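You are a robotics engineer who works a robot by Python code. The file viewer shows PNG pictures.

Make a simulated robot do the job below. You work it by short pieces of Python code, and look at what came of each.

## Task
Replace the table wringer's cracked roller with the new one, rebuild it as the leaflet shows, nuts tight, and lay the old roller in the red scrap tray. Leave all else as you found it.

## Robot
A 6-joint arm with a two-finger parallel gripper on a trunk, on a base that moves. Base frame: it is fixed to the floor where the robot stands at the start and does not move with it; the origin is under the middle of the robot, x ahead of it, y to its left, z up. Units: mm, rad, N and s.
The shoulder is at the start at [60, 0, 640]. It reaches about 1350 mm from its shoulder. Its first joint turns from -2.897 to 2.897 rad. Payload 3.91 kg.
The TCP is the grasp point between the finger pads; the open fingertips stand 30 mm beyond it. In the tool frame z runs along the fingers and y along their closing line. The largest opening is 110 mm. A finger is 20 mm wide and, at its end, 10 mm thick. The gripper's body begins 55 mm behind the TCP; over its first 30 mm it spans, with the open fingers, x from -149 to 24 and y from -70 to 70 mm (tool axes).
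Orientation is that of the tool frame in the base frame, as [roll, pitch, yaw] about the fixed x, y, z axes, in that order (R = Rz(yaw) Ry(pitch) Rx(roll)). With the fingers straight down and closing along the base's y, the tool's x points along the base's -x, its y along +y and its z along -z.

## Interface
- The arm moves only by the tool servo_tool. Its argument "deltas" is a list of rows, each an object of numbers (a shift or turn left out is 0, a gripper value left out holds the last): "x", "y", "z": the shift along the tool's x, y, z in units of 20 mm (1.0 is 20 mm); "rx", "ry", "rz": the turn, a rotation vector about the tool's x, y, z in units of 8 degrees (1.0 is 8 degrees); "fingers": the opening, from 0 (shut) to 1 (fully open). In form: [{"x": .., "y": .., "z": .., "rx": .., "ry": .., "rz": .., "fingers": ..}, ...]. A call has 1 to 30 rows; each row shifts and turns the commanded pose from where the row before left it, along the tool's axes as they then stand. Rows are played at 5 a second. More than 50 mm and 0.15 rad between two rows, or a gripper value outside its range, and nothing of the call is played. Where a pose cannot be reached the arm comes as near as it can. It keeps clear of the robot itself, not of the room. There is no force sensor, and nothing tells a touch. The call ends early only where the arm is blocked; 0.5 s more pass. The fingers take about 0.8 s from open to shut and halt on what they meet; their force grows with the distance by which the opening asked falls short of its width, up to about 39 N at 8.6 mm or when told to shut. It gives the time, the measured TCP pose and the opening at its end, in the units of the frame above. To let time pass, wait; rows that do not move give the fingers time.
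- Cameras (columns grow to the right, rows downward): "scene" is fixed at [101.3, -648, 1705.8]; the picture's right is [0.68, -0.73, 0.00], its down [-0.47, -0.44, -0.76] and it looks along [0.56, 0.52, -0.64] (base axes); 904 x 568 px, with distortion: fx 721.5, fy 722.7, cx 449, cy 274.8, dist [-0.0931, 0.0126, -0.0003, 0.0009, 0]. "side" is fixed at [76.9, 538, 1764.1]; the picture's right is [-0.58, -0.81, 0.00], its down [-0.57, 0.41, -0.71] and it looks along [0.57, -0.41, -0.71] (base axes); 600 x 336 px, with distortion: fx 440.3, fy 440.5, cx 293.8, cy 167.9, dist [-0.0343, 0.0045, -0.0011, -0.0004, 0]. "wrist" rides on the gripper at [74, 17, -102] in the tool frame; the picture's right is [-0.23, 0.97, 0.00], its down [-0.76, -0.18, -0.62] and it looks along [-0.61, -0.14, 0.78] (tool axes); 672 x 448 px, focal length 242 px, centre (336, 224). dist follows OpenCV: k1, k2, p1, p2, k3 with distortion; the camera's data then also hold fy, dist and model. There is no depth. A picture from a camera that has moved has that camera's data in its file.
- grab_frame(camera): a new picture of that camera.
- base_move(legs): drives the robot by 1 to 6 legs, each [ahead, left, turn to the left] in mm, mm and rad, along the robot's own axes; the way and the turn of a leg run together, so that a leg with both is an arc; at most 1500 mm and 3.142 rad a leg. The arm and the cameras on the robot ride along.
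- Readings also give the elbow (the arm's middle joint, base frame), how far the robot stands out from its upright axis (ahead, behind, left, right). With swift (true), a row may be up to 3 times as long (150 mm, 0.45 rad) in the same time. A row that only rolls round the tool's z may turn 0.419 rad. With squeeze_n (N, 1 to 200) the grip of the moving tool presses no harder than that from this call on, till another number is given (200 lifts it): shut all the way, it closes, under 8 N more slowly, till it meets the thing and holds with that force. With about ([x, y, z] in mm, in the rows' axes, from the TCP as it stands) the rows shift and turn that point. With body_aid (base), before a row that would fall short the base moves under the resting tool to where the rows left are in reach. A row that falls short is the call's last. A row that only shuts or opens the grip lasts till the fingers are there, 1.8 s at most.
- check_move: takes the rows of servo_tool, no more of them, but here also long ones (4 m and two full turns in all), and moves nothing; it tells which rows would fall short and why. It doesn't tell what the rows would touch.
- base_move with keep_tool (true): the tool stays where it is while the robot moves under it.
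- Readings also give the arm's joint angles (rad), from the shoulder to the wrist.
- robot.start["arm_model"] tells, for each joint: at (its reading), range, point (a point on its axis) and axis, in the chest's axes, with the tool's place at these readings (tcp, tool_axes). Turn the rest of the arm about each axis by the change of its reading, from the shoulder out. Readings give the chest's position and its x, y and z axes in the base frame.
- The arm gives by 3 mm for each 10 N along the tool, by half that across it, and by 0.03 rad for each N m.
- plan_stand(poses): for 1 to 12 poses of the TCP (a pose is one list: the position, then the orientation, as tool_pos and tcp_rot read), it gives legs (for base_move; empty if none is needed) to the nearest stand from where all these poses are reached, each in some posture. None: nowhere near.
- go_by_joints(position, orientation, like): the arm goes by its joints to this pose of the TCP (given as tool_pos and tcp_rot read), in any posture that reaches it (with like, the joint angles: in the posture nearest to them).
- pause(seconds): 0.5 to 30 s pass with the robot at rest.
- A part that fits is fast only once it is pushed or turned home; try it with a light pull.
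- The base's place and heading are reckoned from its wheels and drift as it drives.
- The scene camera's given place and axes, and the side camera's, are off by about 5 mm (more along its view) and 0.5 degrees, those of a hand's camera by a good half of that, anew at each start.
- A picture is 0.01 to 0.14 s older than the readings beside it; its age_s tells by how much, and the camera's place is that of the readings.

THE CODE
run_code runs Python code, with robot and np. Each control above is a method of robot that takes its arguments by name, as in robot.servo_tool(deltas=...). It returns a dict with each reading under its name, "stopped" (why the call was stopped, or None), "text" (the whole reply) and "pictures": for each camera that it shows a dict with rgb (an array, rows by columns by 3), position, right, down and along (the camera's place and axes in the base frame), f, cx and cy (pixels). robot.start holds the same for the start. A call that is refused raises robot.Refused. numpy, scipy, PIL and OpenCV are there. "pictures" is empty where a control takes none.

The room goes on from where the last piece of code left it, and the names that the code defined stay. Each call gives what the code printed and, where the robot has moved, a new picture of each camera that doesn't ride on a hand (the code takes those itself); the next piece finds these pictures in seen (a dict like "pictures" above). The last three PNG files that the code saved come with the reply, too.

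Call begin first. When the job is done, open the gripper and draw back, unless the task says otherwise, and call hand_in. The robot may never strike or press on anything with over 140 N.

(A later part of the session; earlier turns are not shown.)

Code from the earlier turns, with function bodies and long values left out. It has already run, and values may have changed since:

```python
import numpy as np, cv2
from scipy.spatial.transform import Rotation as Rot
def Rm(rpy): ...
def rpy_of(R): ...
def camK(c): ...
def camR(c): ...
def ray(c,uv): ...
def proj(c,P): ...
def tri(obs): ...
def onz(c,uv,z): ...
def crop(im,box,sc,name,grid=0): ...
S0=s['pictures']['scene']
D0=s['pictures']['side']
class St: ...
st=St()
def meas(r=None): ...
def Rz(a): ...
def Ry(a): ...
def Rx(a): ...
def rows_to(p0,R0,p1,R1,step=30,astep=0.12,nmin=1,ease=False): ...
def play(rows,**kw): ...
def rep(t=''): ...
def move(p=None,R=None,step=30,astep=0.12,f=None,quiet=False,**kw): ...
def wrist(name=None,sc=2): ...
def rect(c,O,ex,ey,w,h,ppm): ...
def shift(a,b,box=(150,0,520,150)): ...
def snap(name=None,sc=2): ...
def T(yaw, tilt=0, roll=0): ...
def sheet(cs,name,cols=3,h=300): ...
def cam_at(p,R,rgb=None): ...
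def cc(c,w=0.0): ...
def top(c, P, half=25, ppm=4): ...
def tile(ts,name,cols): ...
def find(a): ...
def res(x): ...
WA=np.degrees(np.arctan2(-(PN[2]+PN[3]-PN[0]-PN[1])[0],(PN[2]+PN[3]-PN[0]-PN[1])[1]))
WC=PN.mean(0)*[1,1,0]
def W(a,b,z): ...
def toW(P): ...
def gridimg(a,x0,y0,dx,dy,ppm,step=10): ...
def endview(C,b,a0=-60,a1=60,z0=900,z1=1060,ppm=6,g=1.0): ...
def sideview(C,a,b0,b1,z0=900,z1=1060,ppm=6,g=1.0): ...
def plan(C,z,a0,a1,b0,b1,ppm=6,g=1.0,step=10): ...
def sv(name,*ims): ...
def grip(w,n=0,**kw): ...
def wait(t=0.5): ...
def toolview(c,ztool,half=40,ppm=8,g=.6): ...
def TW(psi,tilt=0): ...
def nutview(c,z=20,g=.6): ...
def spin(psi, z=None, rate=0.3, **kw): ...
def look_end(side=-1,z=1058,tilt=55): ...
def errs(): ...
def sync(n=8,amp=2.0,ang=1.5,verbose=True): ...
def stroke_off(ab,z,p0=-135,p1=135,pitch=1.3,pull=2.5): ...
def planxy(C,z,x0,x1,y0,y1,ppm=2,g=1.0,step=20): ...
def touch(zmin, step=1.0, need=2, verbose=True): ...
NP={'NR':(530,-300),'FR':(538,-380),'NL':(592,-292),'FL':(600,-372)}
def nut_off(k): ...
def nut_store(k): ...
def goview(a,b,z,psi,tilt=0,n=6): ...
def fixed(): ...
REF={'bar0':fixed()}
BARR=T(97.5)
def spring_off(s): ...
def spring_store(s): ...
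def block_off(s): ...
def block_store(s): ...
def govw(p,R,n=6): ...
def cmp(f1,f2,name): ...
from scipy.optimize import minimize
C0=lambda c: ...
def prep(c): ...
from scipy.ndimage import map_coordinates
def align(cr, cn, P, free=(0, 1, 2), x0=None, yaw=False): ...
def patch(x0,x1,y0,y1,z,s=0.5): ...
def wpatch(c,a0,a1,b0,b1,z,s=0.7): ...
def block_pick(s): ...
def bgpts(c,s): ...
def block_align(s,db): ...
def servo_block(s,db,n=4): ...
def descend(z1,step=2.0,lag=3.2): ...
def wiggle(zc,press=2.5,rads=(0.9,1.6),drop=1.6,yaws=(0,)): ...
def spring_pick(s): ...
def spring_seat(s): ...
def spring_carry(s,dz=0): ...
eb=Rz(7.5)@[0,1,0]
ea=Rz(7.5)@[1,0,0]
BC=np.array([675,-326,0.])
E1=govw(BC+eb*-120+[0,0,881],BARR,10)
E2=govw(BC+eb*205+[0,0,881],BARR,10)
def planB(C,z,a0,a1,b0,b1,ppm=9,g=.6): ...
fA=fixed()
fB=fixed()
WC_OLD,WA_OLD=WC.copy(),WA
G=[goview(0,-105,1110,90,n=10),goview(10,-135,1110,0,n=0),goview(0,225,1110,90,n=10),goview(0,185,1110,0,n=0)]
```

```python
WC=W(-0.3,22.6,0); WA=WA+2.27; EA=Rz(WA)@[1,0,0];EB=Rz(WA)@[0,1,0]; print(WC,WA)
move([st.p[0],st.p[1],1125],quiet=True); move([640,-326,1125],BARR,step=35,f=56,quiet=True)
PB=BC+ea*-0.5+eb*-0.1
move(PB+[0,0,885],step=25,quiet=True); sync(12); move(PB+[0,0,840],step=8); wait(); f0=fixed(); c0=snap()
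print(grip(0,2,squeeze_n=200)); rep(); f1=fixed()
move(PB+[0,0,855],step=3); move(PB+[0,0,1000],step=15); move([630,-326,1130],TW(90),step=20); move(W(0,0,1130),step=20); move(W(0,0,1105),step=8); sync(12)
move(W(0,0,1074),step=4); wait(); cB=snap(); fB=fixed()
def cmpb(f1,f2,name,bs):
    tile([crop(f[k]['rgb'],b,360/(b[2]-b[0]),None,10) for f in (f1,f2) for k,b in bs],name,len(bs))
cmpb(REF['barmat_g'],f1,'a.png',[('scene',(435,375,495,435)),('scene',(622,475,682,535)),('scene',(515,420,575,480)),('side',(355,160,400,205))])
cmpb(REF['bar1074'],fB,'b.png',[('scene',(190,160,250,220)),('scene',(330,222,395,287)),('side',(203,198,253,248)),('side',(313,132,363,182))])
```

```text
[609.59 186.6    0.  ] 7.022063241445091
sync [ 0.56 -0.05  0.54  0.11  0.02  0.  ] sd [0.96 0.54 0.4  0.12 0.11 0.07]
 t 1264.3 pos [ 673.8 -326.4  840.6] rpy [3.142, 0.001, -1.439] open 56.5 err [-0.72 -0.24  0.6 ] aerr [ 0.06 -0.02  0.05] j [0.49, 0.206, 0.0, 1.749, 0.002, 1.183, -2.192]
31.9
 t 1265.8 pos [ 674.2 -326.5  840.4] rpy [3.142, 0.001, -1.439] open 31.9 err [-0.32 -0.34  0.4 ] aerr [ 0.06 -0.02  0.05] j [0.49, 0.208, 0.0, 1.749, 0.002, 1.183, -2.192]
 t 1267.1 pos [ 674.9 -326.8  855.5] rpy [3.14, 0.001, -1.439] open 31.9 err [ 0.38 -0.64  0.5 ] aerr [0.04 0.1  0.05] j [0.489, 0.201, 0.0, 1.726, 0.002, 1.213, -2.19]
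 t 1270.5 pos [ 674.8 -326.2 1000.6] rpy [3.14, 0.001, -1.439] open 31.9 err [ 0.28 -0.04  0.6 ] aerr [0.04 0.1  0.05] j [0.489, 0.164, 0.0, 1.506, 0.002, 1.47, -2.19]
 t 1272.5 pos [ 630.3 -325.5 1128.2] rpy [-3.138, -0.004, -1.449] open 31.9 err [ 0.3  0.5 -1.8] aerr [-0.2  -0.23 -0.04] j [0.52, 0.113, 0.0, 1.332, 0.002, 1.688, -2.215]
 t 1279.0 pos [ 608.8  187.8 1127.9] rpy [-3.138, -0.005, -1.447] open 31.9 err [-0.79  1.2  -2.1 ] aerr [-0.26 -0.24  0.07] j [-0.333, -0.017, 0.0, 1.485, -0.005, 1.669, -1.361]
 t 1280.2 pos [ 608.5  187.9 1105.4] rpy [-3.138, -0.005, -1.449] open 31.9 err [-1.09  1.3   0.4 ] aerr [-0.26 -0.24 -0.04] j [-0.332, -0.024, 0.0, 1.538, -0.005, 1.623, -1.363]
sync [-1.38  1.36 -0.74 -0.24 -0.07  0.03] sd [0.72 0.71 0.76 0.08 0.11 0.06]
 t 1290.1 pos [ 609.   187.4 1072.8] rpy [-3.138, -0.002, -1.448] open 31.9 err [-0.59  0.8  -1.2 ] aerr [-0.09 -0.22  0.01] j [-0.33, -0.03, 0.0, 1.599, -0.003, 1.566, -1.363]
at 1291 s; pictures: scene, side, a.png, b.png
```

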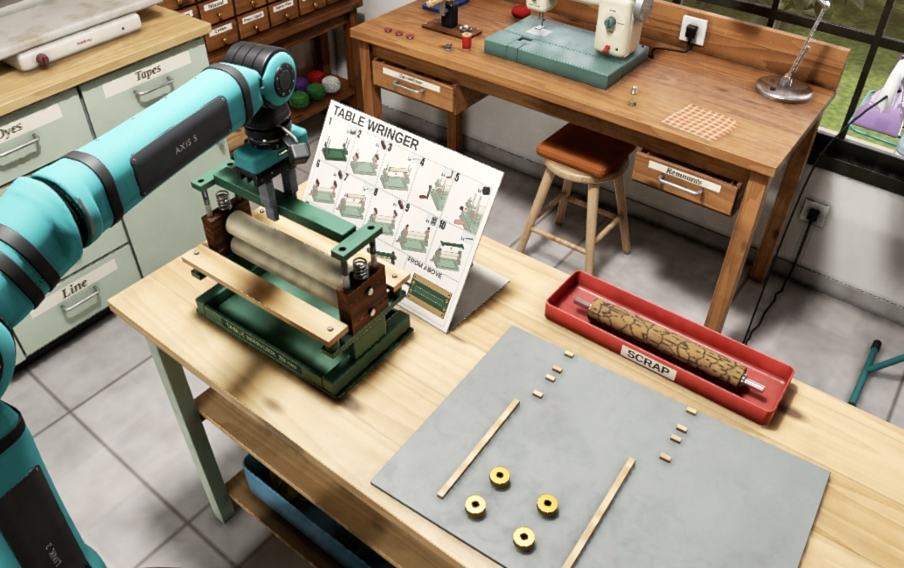

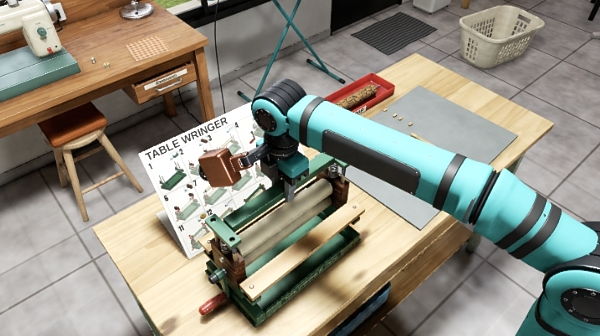

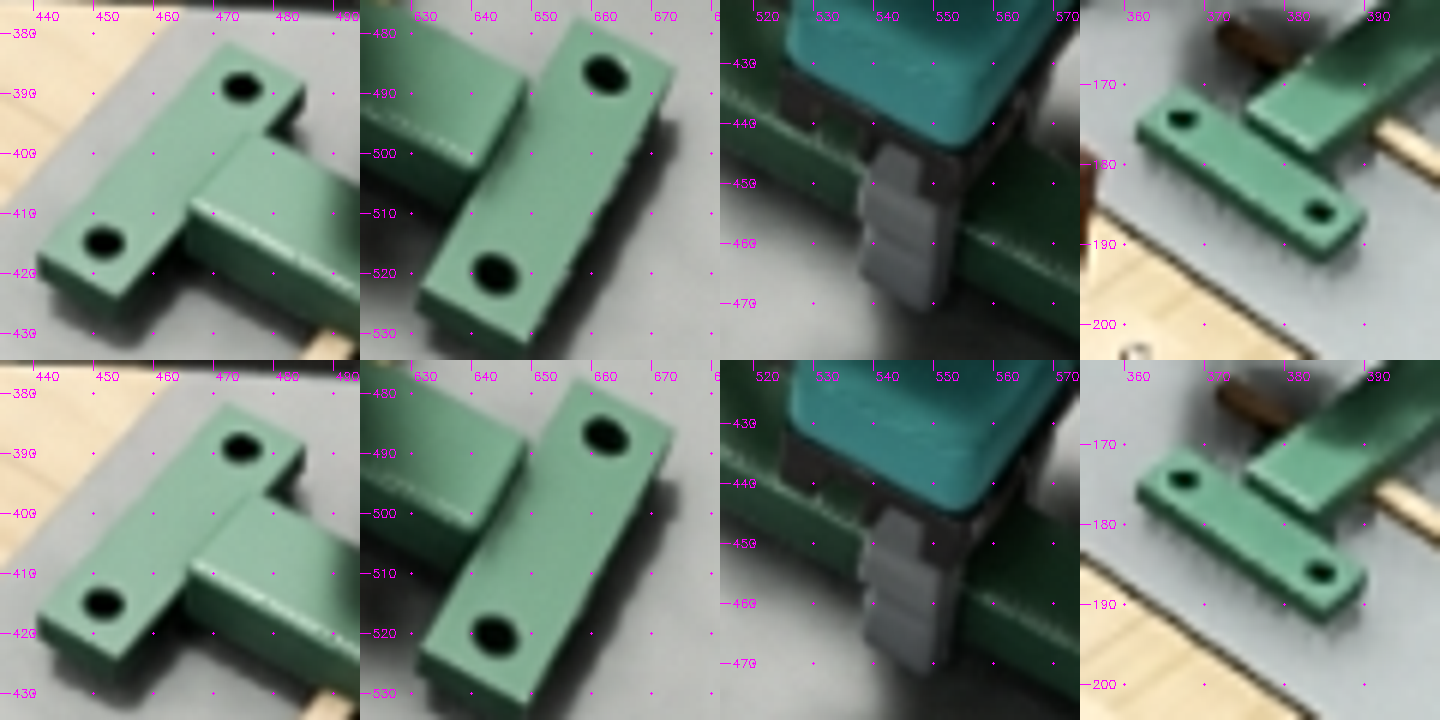

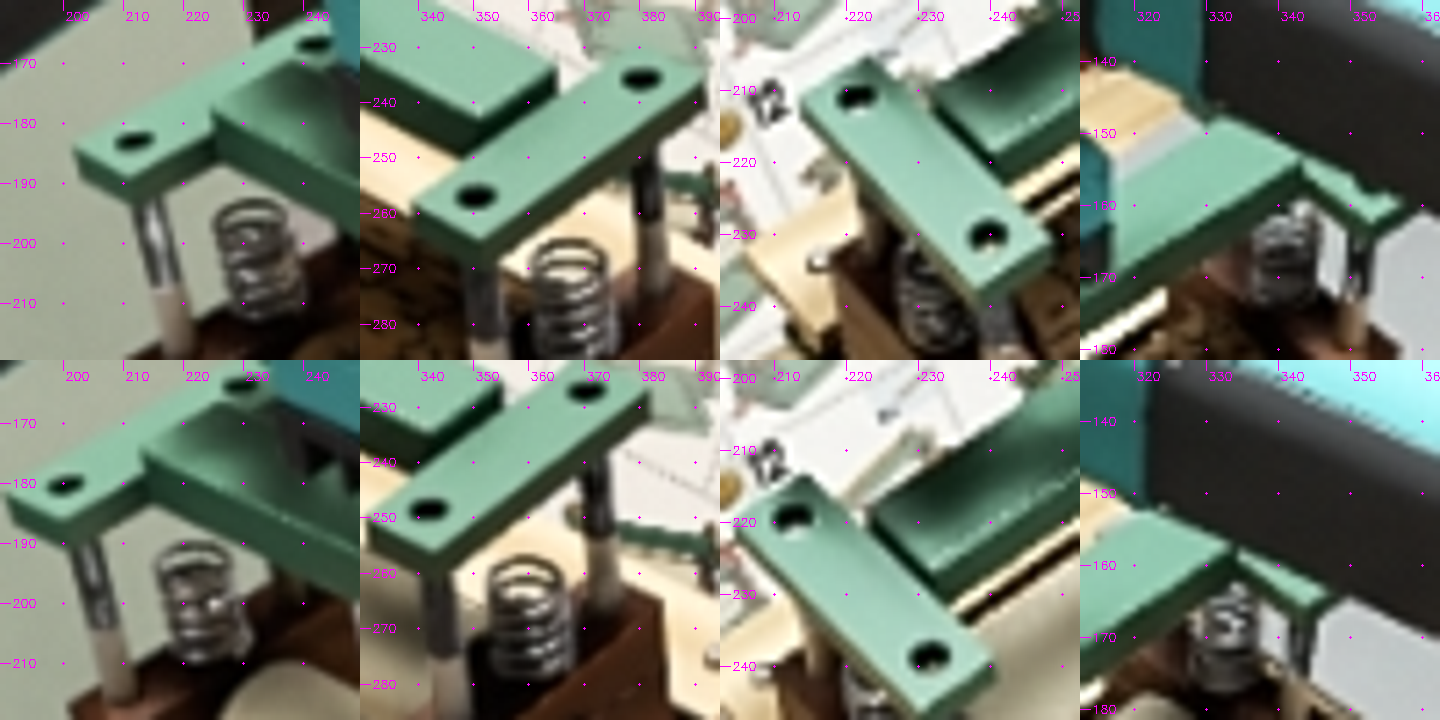

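```python
def Wold(P): return WC_OLD+np.asarray(P,float)@Rz(WA_OLD).T
def vface(a0,a1,b0,b1,z0,z1,s=1.0):
    n=int(max(abs(a1-a0),abs(b1-b0))/s); t,z=np.meshgrid(np.linspace(0,1,n),np.arange(z0,z1,s)); t=t.ravel()
    return np.c_[a0+(a1-a0)*t,b0+(b1-b0)*t,z.ravel()]
def falign(fr,fn,sets,x0,free):
    # sets: list of (camera, points in old wringer frame); params a,b,z,yaw,pitch
    data=[]
    for k,P in sets:
        A,B=prep(fr[k]),prep(fn[k]); uv=proj(fr[k],Wold(P)); a=map_coordinates(A,[uv[:,1],uv[:,0]],order=1); data.append((k,P,(a-a.mean())/a.std(),B))
    x0=np.array(x0,float)
    def cost(d,full=False):
        x=x0.copy(); x[free]=d; out=[]
        for k,P,a,B in data:
            Q=P@Rz(x[3]/2.8).T+x[:3]; Q[:,2]+=x[4]*P[:,1]/160
            uv=proj(fn[k],Wold(Q)); b=map_coordinates(B,[uv[:,1],uv[:,0]],order=1); out.append(-np.mean(a*(b-b.mean()))/b.std())
        return out if full else np.mean(out)
    d0=x0[free]; r=minimize(cost,d0,method='Nelder-Mead',options=dict(xatol=.01,fatol=1e-5,initial_simplex=np.vstack([d0,d0+np.eye(len(d0))*.8])))
    x=x0.copy(); x[free]=r.x; return x,-np.round(cost(r.x,True),2)
zt=1060
barsets=[('scene',patch(-46,46,-175,-145,zt,1)),('scene',patch(-46,15,145,175,zt,1)),('side',patch(-46,46,145,175,zt,1))]
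wsets=[('scene',np.vstack([patch(-100,-50,-183,-120,936,1),vface(-46,46,-172,-172,915,990)])),('scene',np.vstack([patch(-100,-50,120,183,936,1),vface(-43,-43,143,176,950,990)])),('side',np.vstack([patch(-100,-50,120,183,936,1),vface(-46,46,172,172,950,990)])),('side',patch(-100,-50,-183,-120,936,1))]
xw,q=falign(REF['bar1074'],fB,wsets,[-0.3,22.6,0,2.27*2.8,0],[0,1,3]); print('wringer',xw,q)
xb,q=falign(REF['bar1074'],fB,barsets,[-0.3,22.6,0,2.27*2.8,0],[0,1,2,3,4]); print('bar',xb,q)
for z in (1054,1060,1066,1070):
    sets=[(k,P+[0,0,z-1074]) for k,P in barsets]
    print(z,falign(REF['bar%d'%z],REF['bar1074'],sets,[0,0,1074-z,0,0],[0,1,2,3,4]))
sv('a.png',toolview(REF['barw1074'],100,70,5,.6),toolview(cB,100,70,5,.6))
```

```text
wringer [ 0.6  22.46  0.    5.63  0.  ] [0.95 0.95 0.97 0.99]
bar [ 0.26 24.65 -0.22  6.44 -0.48] [0.99 0.99 0.95]
1054 (array([ 1.68, -0.66, 20.83,  0.03, -0.37]), array([0.7 , 0.56, 0.67], dtype=float32))
1060 (array([ 0.04, -1.1 , 14.27,  0.34,  0.26]), array([0.77, 0.86, 0.72], dtype=float32))
1066 (array([-0.12, -0.54,  7.27, -0.1 ,  0.01]), array([0.99, 0.99, 0.98], dtype=float32))
1070 (array([ 0.09, -0.66,  3.64, -0.02,  0.05]), array([0.99, 0.99, 0.98], dtype=float32))
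at 1291 s; pictures: a.png
```

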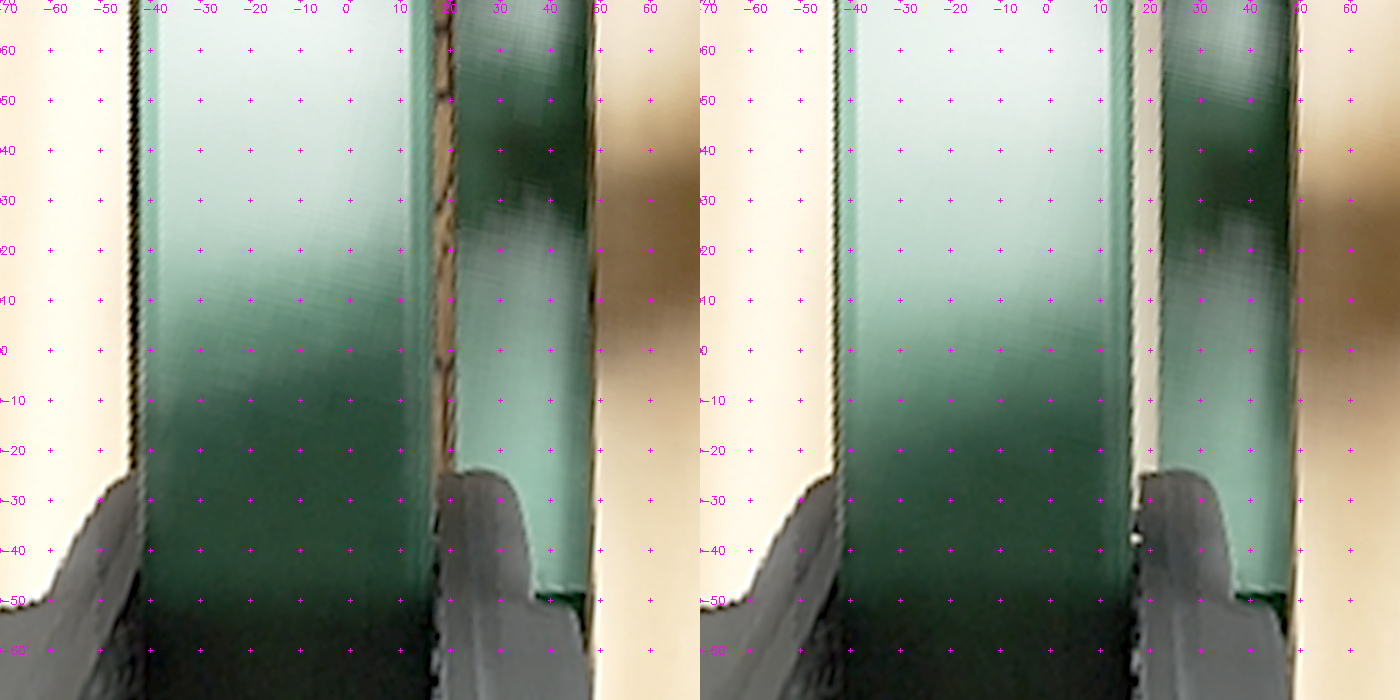

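```python
move(W(0,-1.5,1072),TW(89.83)); wait(); fB=fixed()
xb,q=falign(REF['bar1074'],fB,barsets,[0.3,23,-2,2.1*2.8,0],[0,1,2,3,4]); print('bar',xb,q)
if abs(xb[1]-23.05)<0.7 and abs(xb[0]-0.3)<0.9:
    ok=descend(1050,1.5,lag=3.5); fC=fixed(); rep()
    cmpb(REF['bar1048'],fC,'b.png',[('scene',(190,160,250,220)),('scene',(330,222,395,287)),('side',(203,198,253,248)),('side',(313,132,363,182))])
```

```text
t 1291.0 pos [ 610.   186.2 1071.8] rpy [-3.138, -0.002, -1.448] open 31.9 err [ 0.22  1.09 -0.2 ] aerr [-0.09 -0.22  0.18] j [-0.326, -0.03, 0.0, 1.602, -0.002, 1.562, -1.367]
bar [ 0.6  23.02 -2.07  6.38 -0.49] [0.99 0.99 0.95]
down [(1070.5, -0.6), (1069.0, -0.1), (1067.5, -0.2), (1066.0, 0.7), (1064.5, -0.4), (1063.0, 0.2), (1061.5, -0.7), (1060.0, 0.7), (1058.5, -0.9), (1057.0, 0.7), (1055.5, 0.1), (1054.0, -0.6), (1052.5, 0.9), (1051.0, -0.4), (1050.0, -0.8)]
 t 1298.4 pos [ 610.3  186.5 1049.2] rpy [-3.14, 0.0, -1.45] open 31.9 err [ 0.52  1.39 -0.8 ] aerr [ 0.01 -0.09  0.07] j [-0.326, -0.031, 0.0, 1.644, 0.0, 1.527, -1.367]
at 1298 s; pictures: scene, side, b.png
```

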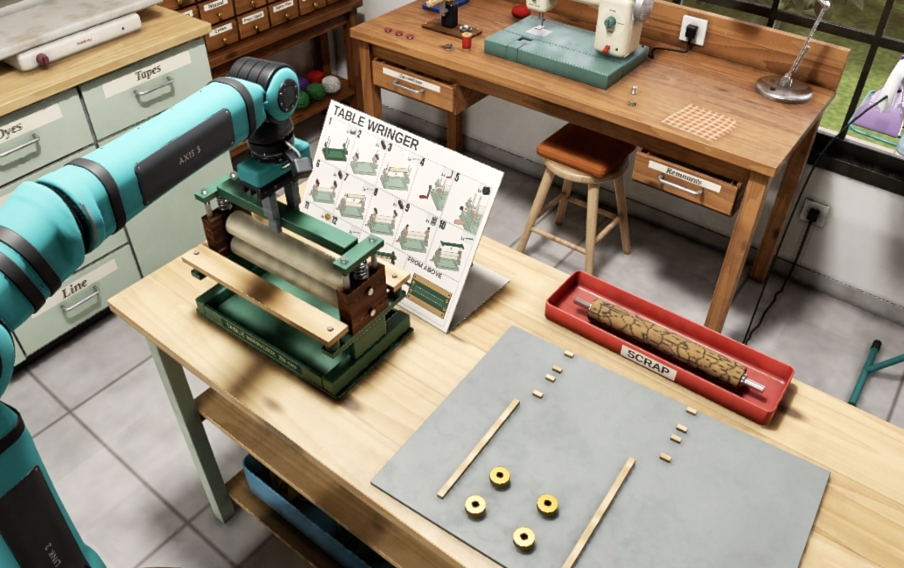

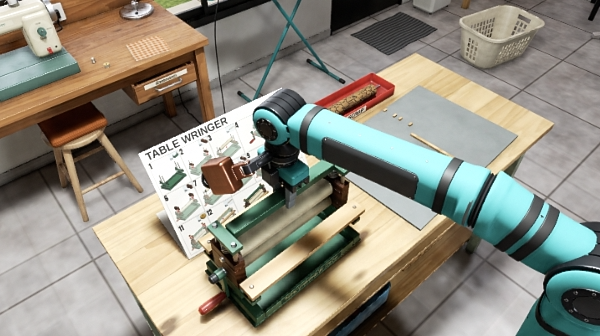

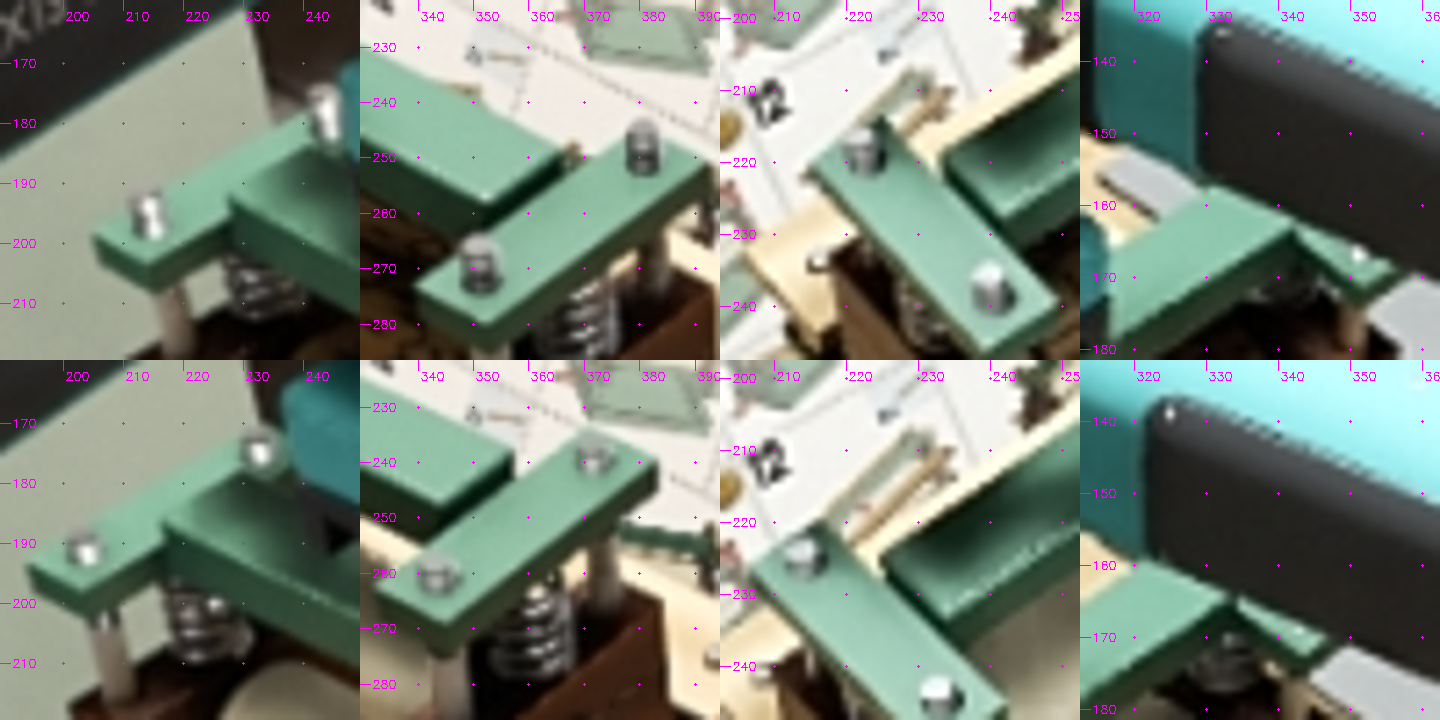

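```python
ok=touch(1036,need=4); zc=meas()[0][2]
move([st.p[0],st.p[1],zc-0.8],quiet=True); grip(56); move([st.p[0],st.p[1],1110],step=10); sync(8); grip(100)
B1=goview(0,-120,1090,90,n=0); B2=goview(0,205,1090,90,n=6)
sv('a.png',plan(cc(B1,.2),1030,-55,55,-185,-125,9,.6),plan(cc(B2,.2),1030,-55,55,130,190,9,.6))
move(W(0,0,1135),quiet=True); move(W(0,-180,1135),quiet=True)
ce=look_end(-1,1040,60)
sv('b.png',endview(cc(ce,.3),-160,z0=940,ppm=9,g=.55))
```

```text
touch True [(1050.0, 1049.2), (1049.0, 1047.8), (1048.0, 1047.9), (1047.0, 1047.0), (1046.0, 1045.9), (1045.0, 1045.9), (1044.0, 1043.4), (1043.0, 1043.4), (1042.0, 1043.4), (1041.0, 1043.4), (1040.0, 1043.4)]
 t 1305.5 pos [ 609.7  186.2 1110. ] rpy [3.139, 0.003, -1.449] open 56.1 err [-0.08  1.09  0.  ] aerr [0.15 0.17 0.13] j [-0.325, -0.021, 0.0, 1.524, 0.002, 1.639, -1.368]
sync [ 0.45 -0.92  0.06  0.22  0.04 -0.01] sd [0.88 0.73 0.71 0.11 0.1  0.07]
sync [ 0.62  0.46 -0.67 -0.26 -0.11 -0.02] sd [0.57 0.33 0.83 0.14 0.11 0.18]
 t 1330.3 pos [ 635.5  -26.3 1039. ] rpy [3.14, 1.051, -1.45] open 99.3 err [-0.38  0.49 -1.  ] aerr [ 0.21  0.07 -0.02] j [0.328, 0.066, 0.0, 1.744, 0.937, 1.822, -2.018]
at 1333 s; pictures: scene, side, a.png, b.png
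```

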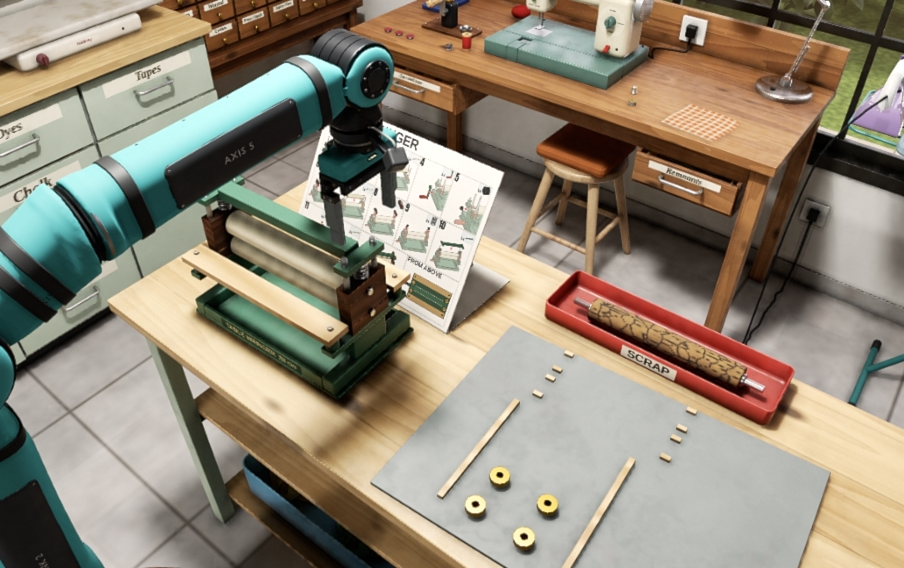

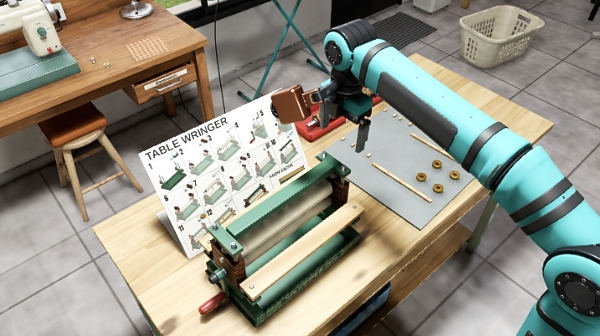

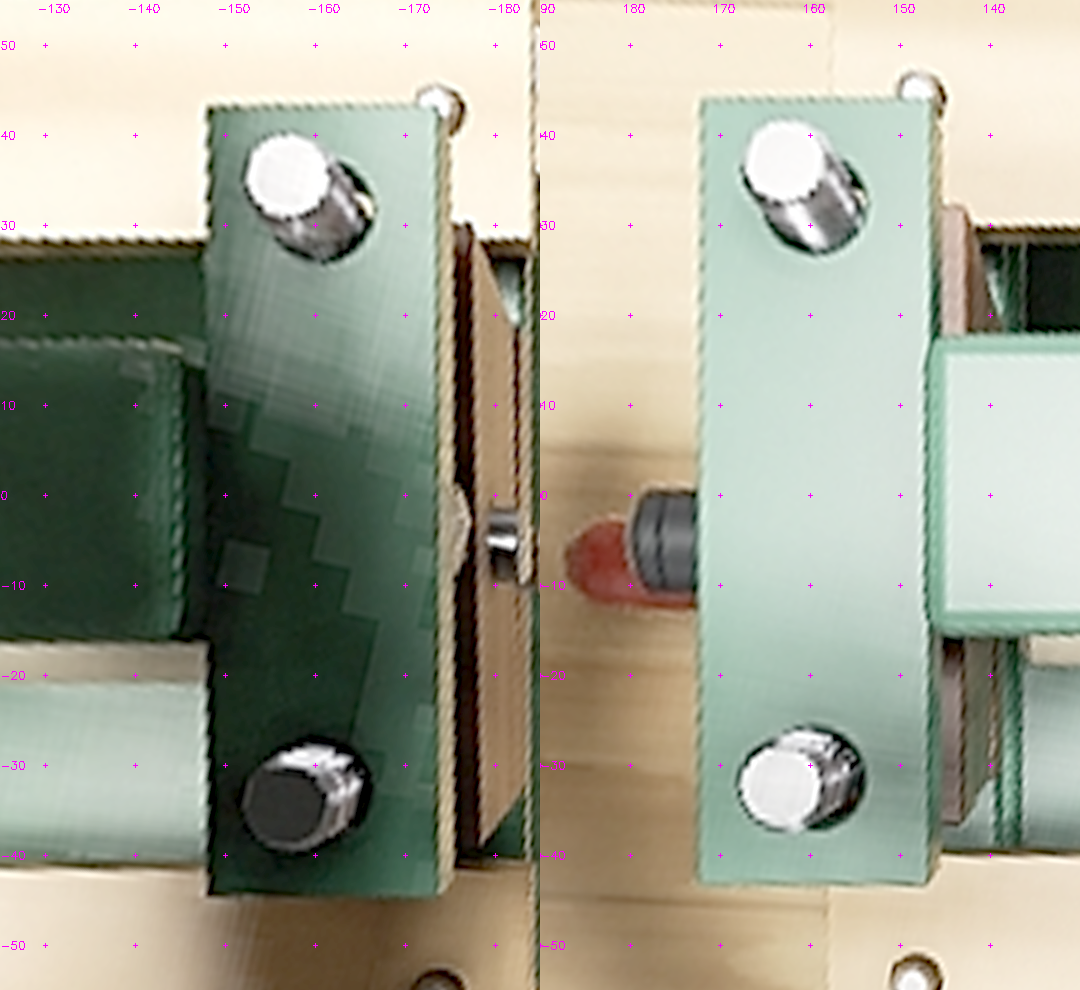

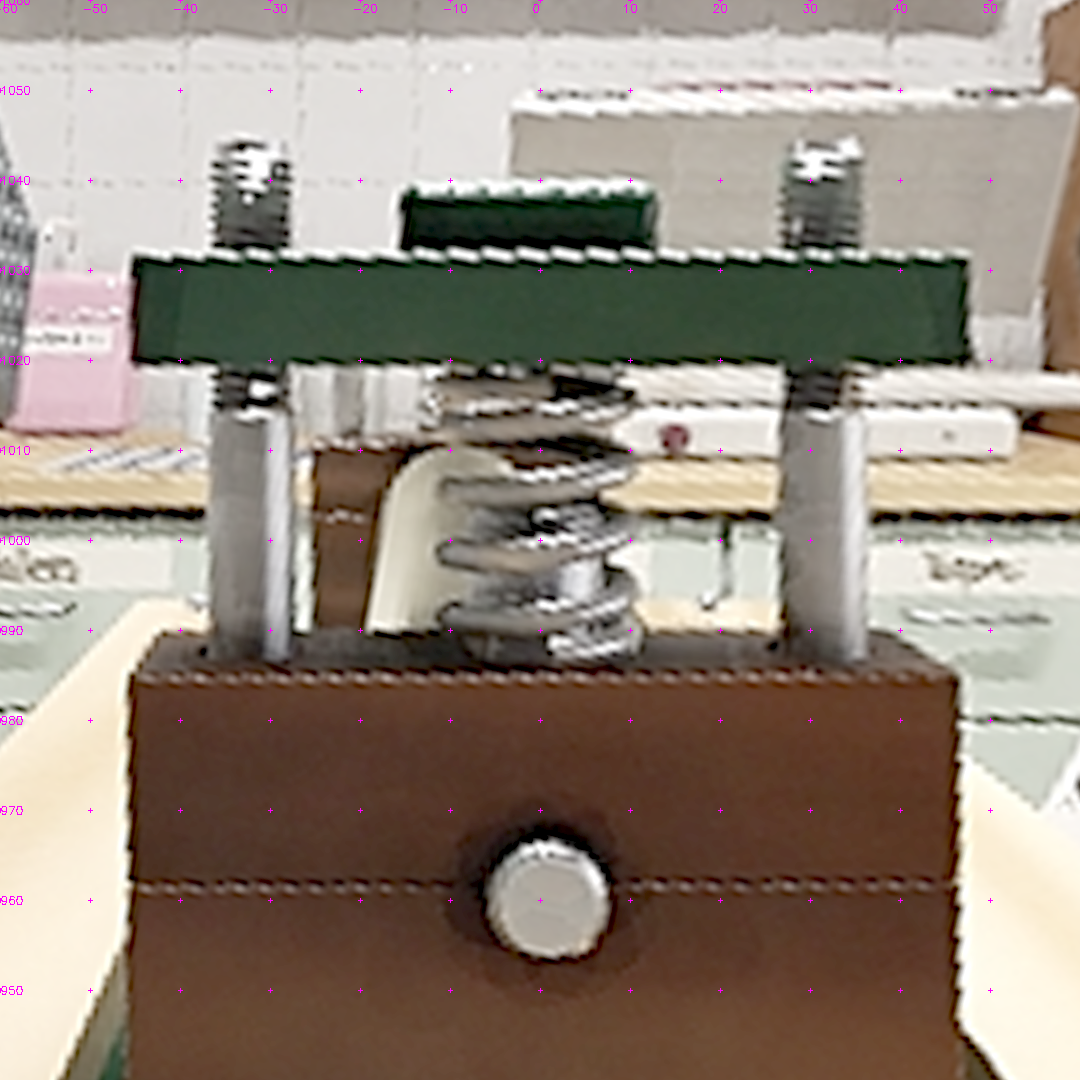

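```python
ROD={'NR':(-32.2,-160.2),'FR':(31.9,-160.2),'NL':(-31.3,160.0),'FL':(32.7,160.0)}
def hole_centre(c,z,half=12):
    C=C0(c); ppm=8
    im=rect(C,np.array([half,-half,z]),np.array([0,1.,0]),np.array([-1.,0,0]),2*half,2*half,ppm)
    g=cv2.GaussianBlur(np.log(im[...,0].astype('f4')+10),(0,0),2)
    th=np.linspace(0,2*np.pi,60,endpoint=False)
    def cost(p):
        u=(p[1]+half)*ppm; v=(half-p[0])*ppm; f=lambda r: map_coordinates(g,[v+r*ppm*np.sin(th),u+r*ppm*np.cos(th)],order=1,mode='nearest')
        return -np.mean(np.clip(f(6.1)-f(4.3),-.5,.5))
    best=min(((cost((x,y)),x,y) for x in np.arange(-5,5.1,.5) for y in np.arange(-4,4.1,.5)))
    r=minimize(cost,best[1:],method='Nelder-Mead'); return r.x,round(-r.fun,2)
def nut_pick(k):
    x,y=NP[k]
    move([st.p[0],st.p[1],1130],step=30,quiet=True); move([560,-330,1130],T(0),step=35,f=42,quiet=True); st.psi=-WA
    move([x,y,880],step=35,quiet=True); sync(10); move([x,y,845.5],step=8,quiet=True); wait(); c0=snap(); h,q=hole_centre(c0,24.5); print('on mat',h,q)
    if np.abs(h).max()>1.0:
        move(st.p+st.R@[h[0]*.8,h[1]-0.3,0],quiet=True); wait(); c0=snap(); h,q=hole_centre(c0,24.5); print('on mat',h,q)
    print('grip',grip(0,2)); move(st.p+[0,0,20],step=5,quiet=True); c1=snap(); h,q=hole_centre(c1,24.5); print('in hand',h,q)
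    move([560,-330,1130],step=35,quiet=True)
    return h,[c0,c1]
def nut_place(k,h):
    a,b=ROD[k]; p1=135 if b<0 else 165
    move(W(a,b,1130),TW(0),step=35,quiet=True); st.psi=0; spin(p1); 
    P=W(a,b,1100)-st.R@[h[0],0,0]; move(P,step=15,quiet=True); sync(12); wait(); c2=snap()
    move([P[0],P[1],1087],step=4,quiet=True)
    ok=touch(1069,need=3); zc=meas()[0][2]; print('contact at',zc,errs()); c3=snap()
    return zc,[c2,c3]
h,pa=nut_pick('NR'); zc,pb=nut_place('NR',h)
tile([nutview(c,24.5) for c in pa+pb],'a.png',2)
```

```text
sync [-1.06  1.25 -2.07  0.19  0.18 -0.06] sd [0.67 0.62 0.81 0.1  0.09 0.17]
on mat [-0.5  1. ] 0.5
grip 26.8
in hand [-0.36 -0.33] 0.44
sync [-0.36 -0.32  0.18  0.14 -0.09  0.05] sd [0.68 0.76 0.67 0.16 0.17 0.14]
touch True [(1087.0, 1087.5), (1086.0, 1086.3), (1085.0, 1086.2), (1084.0, 1083.9), (1083.0, 1083.8), (1082.0, 1082.1), (1081.0, 1082.1), (1080.0, 1080.2), (1079.0, 1080.1), (1078.0, 1078.6), (1077.0, 1076.9), (1076.0, 1076.8), (1075.0, 1075.1), (1074.0, 1075.1), (1073.0, 1075.1), (1072.0, 1075.1)]
contact at 1075.1 [ 0.89  0.06  3.1  -0.27 -0.01  0.05]
at 1374 s; pictures: scene, side, a.png
```

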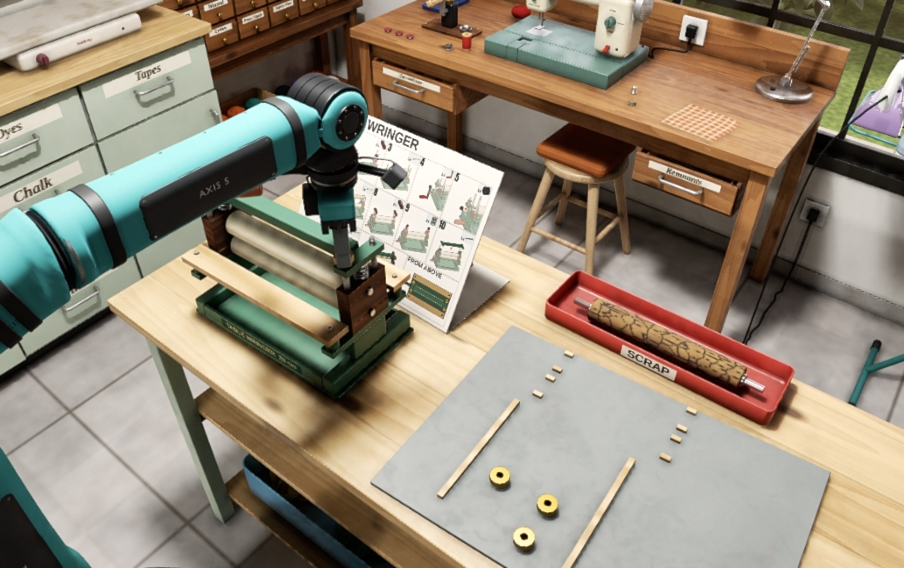

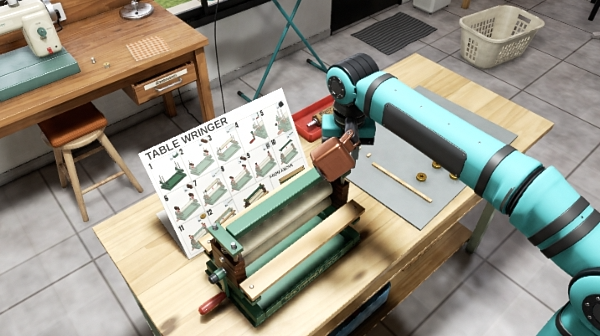

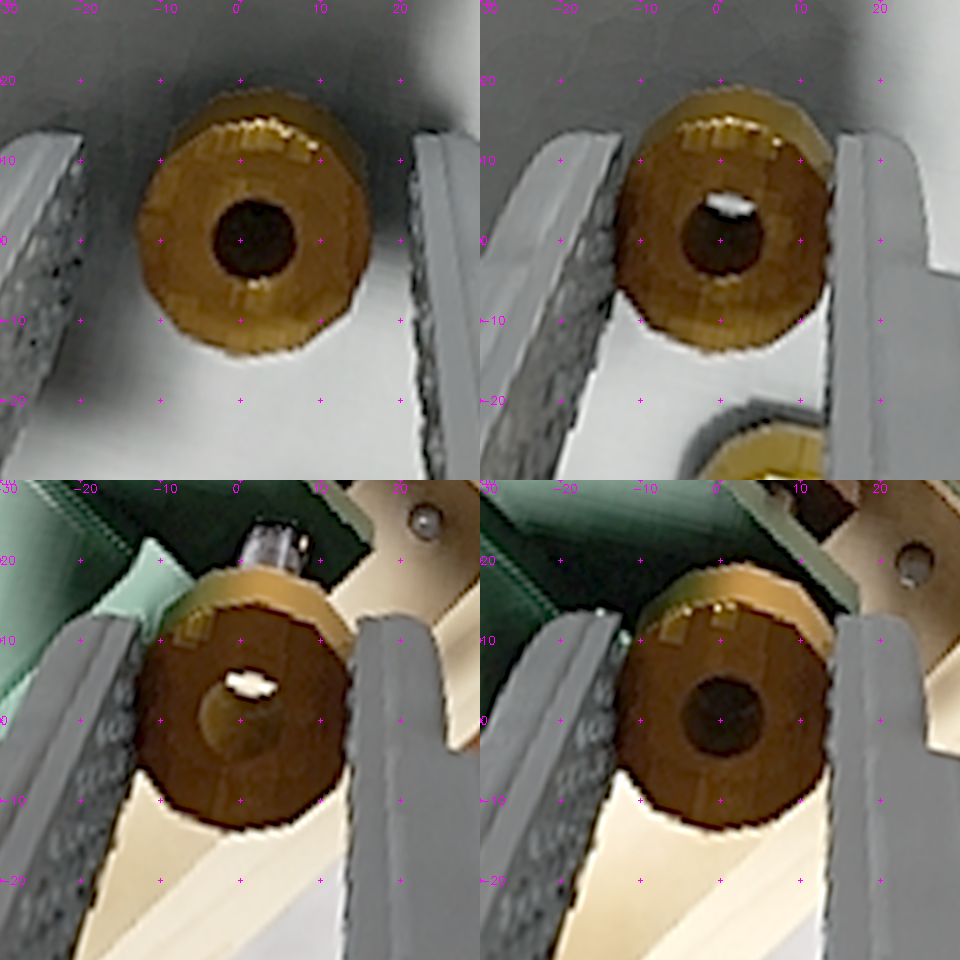

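```python
def hole_centre(c,z,half=12):
    C=C0(c); ppm=8
    im=rect(C,np.array([half,-half,z]),np.array([0,1.,0]),np.array([-1.,0,0]),2*half,2*half,ppm)
    g=cv2.GaussianBlur(np.log(im[...,0].astype('f4')+10),(0,0),2)
    th=np.linspace(0,2*np.pi,60,endpoint=False)
    def cost(p):
        u=(p[1]+half)*ppm; v=(half-p[0])*ppm; f=lambda r: map_coordinates(g,[v+r*ppm*np.sin(th),u+r*ppm*np.cos(th)],order=1,mode='nearest')
        return -np.mean(np.tanh(1.5*(f(5.6)-f(4.6))))
    best=min(((cost((x,y)),x,y) for x in np.arange(-5,5.1,.5) for y in np.arange(-4,4.1,.5)))
    r=minimize(cost,best[1:],method='Nelder-Mead'); return r.x,round(-r.fun,2)
print([hole_centre(c,24.5) for c in pa+pb])
def first_stroke(k,zc):
    a,b=ROD[k]; p0=-135 if b<0 else -105
    move([st.p[0],st.p[1],zc-2.0],quiet=True); z0=meas()[0][2]
    spin(p0,rate=0.15); z1=meas()[0][2]; print('turned; z',z0,z1,errs(),st.r['opening'])
    move([st.p[0],st.p[1],zc+2.0],quiet=True); z2=meas()[0][2]; print('pull: rise',round(z2-z1,1))
    move([st.p[0],st.p[1],zc-1.0],quiet=True)
    return z2-z1<1.0
def stroke_on(k,z,inc=None,stop=1.3):
    a,b=ROD[k]; p0,p1=(-135,135) if b<0 else (-105,165)
    grip(38); move(W(a,b,max(z,1071.5)),quiet=True); spin(p1,rate=0.4); e0=errs(); st.p=st.p+0.3*e0[:3]; st.R=Rot.from_rotvec(np.radians(0.25*e0[3:])).as_matrix()@st.R
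    move(W(a,b,z),TW(p1),quiet=True); wait(); c=snap(); o=grip(0,1)
    log=[]
    for psi in np.arange(p1-(inc or 270),p0-1,-(inc or 270)):
        spin(psi,rate=0.25 if inc is None else 0.1); e=errs(); log.append((int(p1-psi),round(float(e[5]),2),st.r['opening']))
        if e[5]>stop or st.r['opening']>o+0.7: break
    print('stroke z',z,'e0',e0,'open',o,'hole',hole_centre(c,24.5)[0],log,'z err',round(e[2],1))
    return c,log
caught=first_stroke('NR',zc)
if caught:
    pics=[]
    for i in range(3):
        c,log=stroke_on('NR',1074-i); pics.append(c)
    tile([nutview(c,24.5) for c in pics],'a.png',3)
```

```text
[(array([0.04, 1.73]), np.float64(0.96)), (array([-0.08,  0.14]), np.float64(0.56)), (array([-1.34,  2.78]), np.float64(0.19)), (array([0.35, 0.38]), np.float64(0.78))]
turned; z 1075.1 1073.8 [-0.11  0.56  0.7  -0.05 -0.15  0.17] 26.8
pull: rise 0.0
stroke z 1074 e0 [ 0.18  0.74  0.9  -0.15 -0.25  0.33] open 27.0 hole [ 0.26 -1.41] [(270, -0.11, 27.0)] z err -1.8
stroke z 1073 e0 [-1.32 -1.06  0.3  -0.03  0.02  0.16] open 26.9 hole [-0.17 -0.56] [(270, -0.28, 26.9)] z err -0.7
stroke z 1072 e0 [ 0.98 -0.46  0.3  -0.26 -0.09  0.22] open 27.0 hole [ 0.02 -0.6 ] [(270, -0.34, 27.0)] z err 0.4
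at 1413 s; pictures: scene, side, a.png
```

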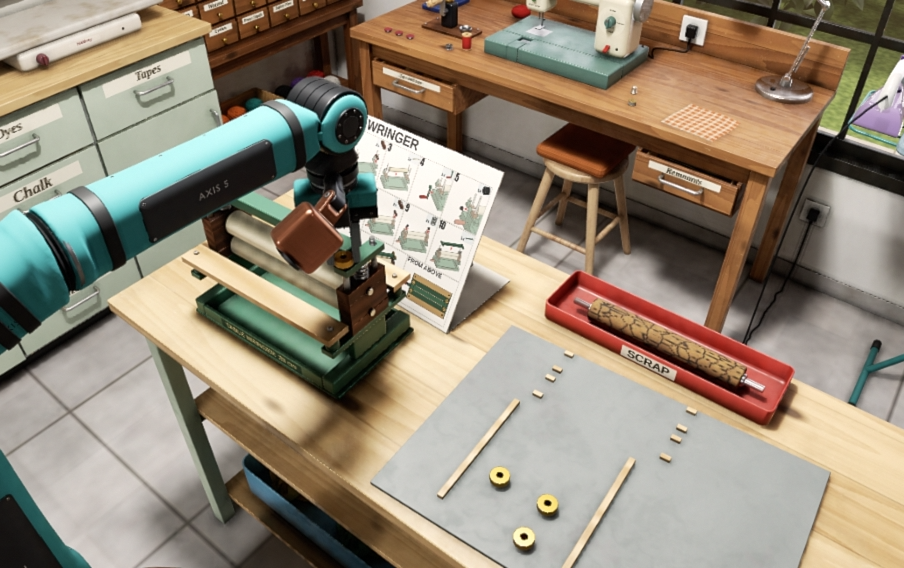

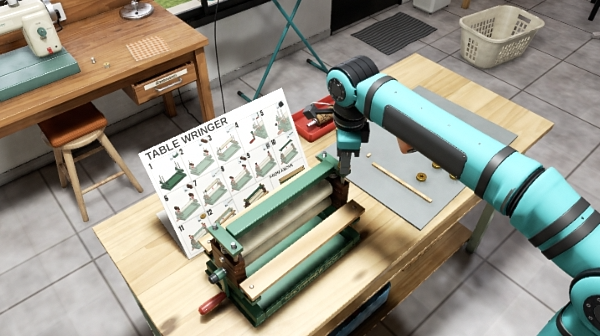

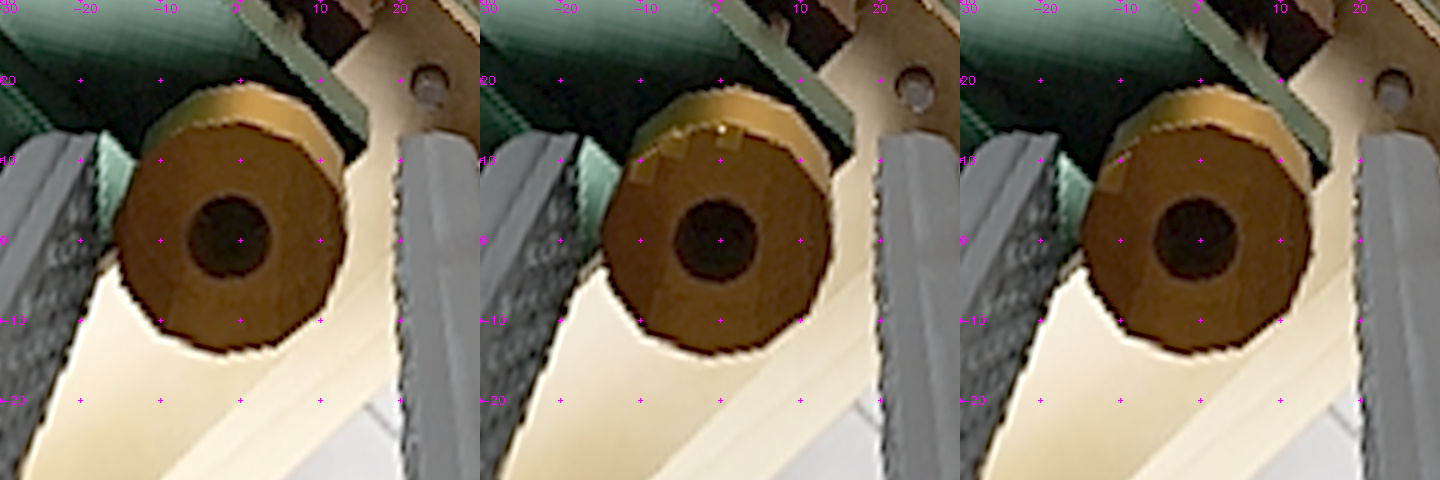

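```python
pics=[]
for i in range(3):
    c,log=stroke_on('NR',1071.3,inc=30); pics+= [c,snap()]
    if log[-1][0]<270 or log[-1][1]>1.3: break
tile([nutview(c,24.5) for c in pics],'a.png',3)
```

```text
stroke z 1071.3 e0 [ 0.08  0.84  0.7   0.04 -0.1  -0.01] open 27.2 hole [0.85 0.47] [(30, 0.48, 27.2), (60, 0.0, 27.2), (90, 0.09, 27.2), (120, 0.19, 27.2), (150, -0.19, 27.2), (180, -0.04, 27.2), (210, -0.07, 27.2), (240, 0.08, 27.2), (270, -0.34, 27.2)] z err -0.2
stroke z 1071.3 e0 [-0.32 -0.66 -0.1  -0.11 -0.2   0.22] open 27.1 hole [1.14 0.17] [(30, 0.25, 27.1), (60, 0.06, 27.1), (90, -0.02, 27.1), (120, -0.16, 27.1), (150, -0.31, 27.1), (180, 0.07, 27.1), (210, 0.05, 27.1), (240, -0.26, 27.1), (270, 0.0, 27.1)] z err 1.3
stroke z 1071.3 e0 [-1.02  1.24  1.5  -0.03 -0.19 -0.12] open 27.2 hole [2.77 0.02] [(30, 0.43, 27.2), (60, 0.12, 27.2), (90, 0.04, 27.2), (120, 0.41, 27.2), (150, 0.44, 27.2), (180, 0.19, 27.3), (210, 0.39, 27.3), (240, 0.83, 27.0), (270, -0.11, 28.4)] z err -1.1
at 1473 s; pictures: scene, side, a.png
```

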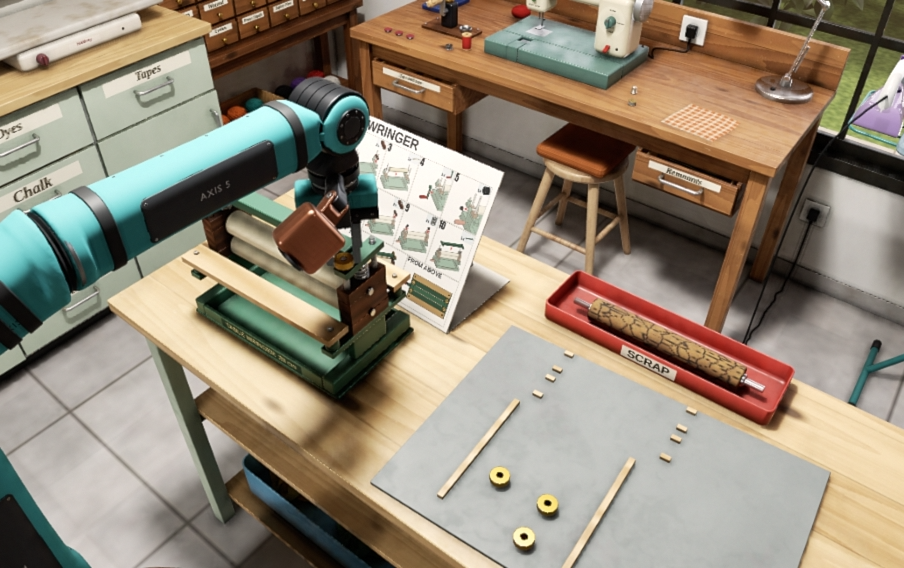

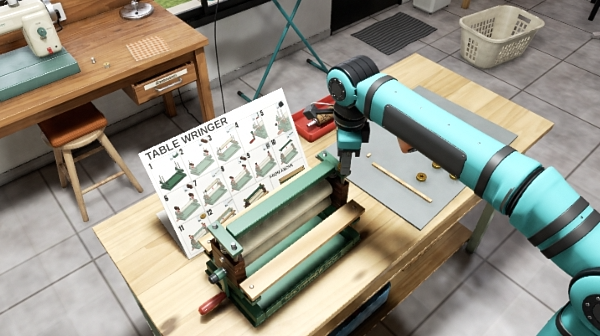

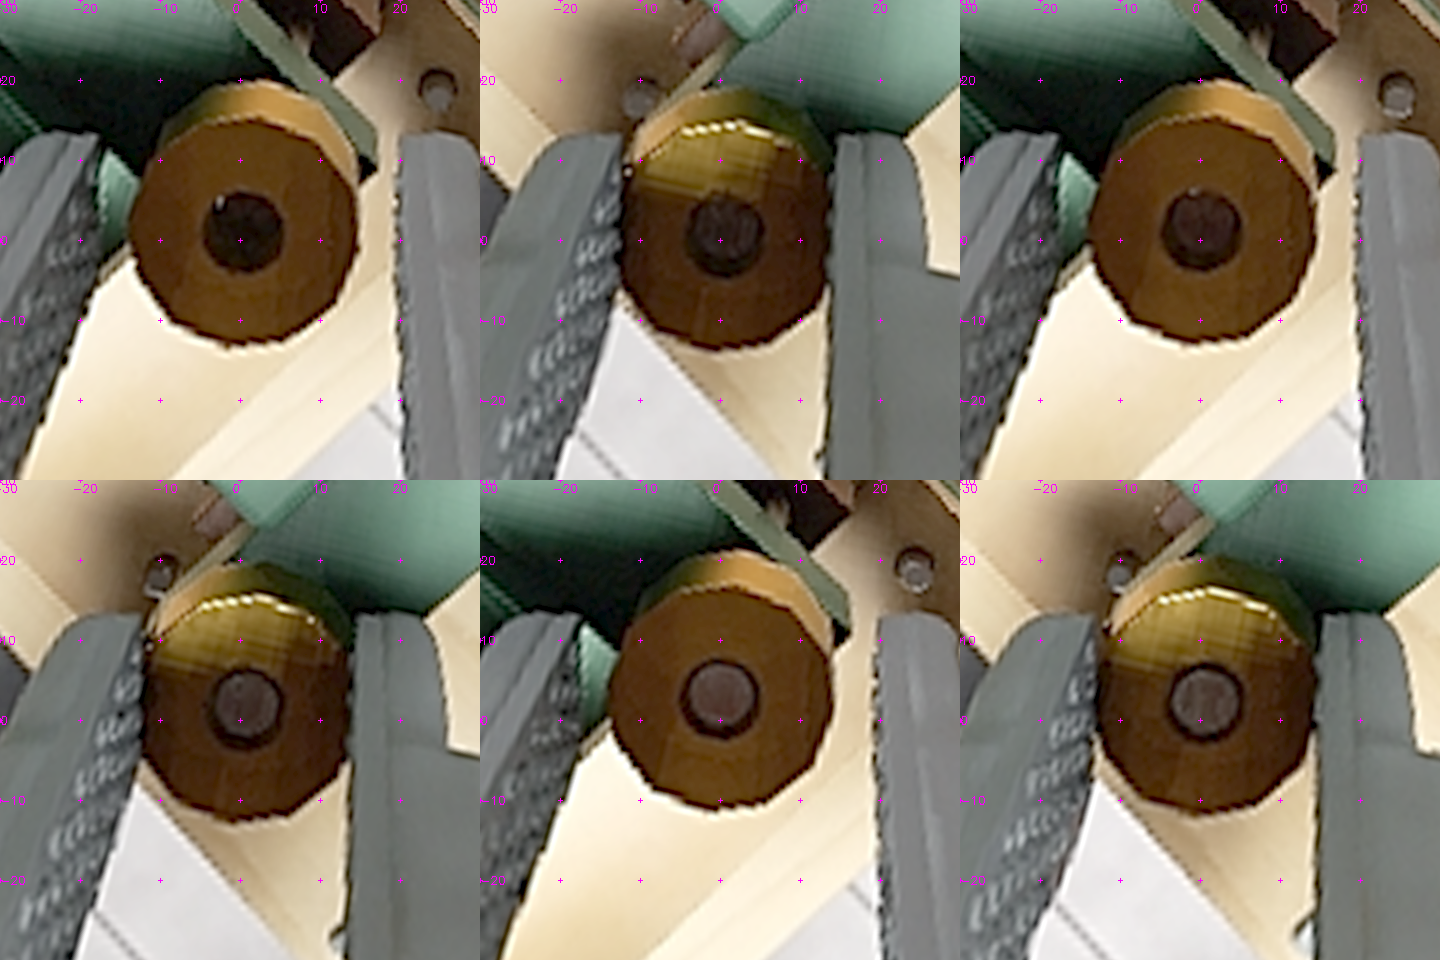

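```python
def tighten(k,span=70,inc=5):
    a,b=ROD[k]; d1=80 if k in('NR','FL') else -10
    grip(38); move(W(a,b,1078),quiet=True); spin(d1,rate=0.4); move(W(a,b,1078),TW(d1),quiet=True); sync(6,verbose=False)
    move(W(a,b,1064.5),step=5,quiet=True); wait(); c0=snap(); o=grip(0,2); log=[];pics=[c0]
    for psi in np.arange(d1-inc,d1-span-1,-inc):
        spin(psi,rate=0.05); e=errs(); log.append((int(d1-psi),round(float(e[5]),2),st.r['opening']))
        if e[5]>2.6: break
    print(k,'open',o,log); pics.append(snap())
    spin(st.psi+max(0,min(2.5,e[5])),rate=0.05); grip(38); move(W(a,b,1078),quiet=True); spin(d1); move(W(a,b,1064.5),TW(d1),step=5,quiet=True); wait(); pics.append(snap()); move(W(a,b,1095),step=10,quiet=True)
    return pics
pics=tighten('NR',span=45); tile([nutview(c,20) for c in pics],'a.png',3)
```

```text
NR open 26.7 [(5, 1.26, 27.0), (10, 1.28, 27.7), (15, 1.06, 28.4), (20, 0.85, 28.9), (25, 0.52, 29.0), (30, 0.48, 28.7), (35, 0.32, 28.3), (40, -0.12, 27.6), (45, 0.64, 26.9)]
at 1496 s; pictures: scene, side, a.png
```

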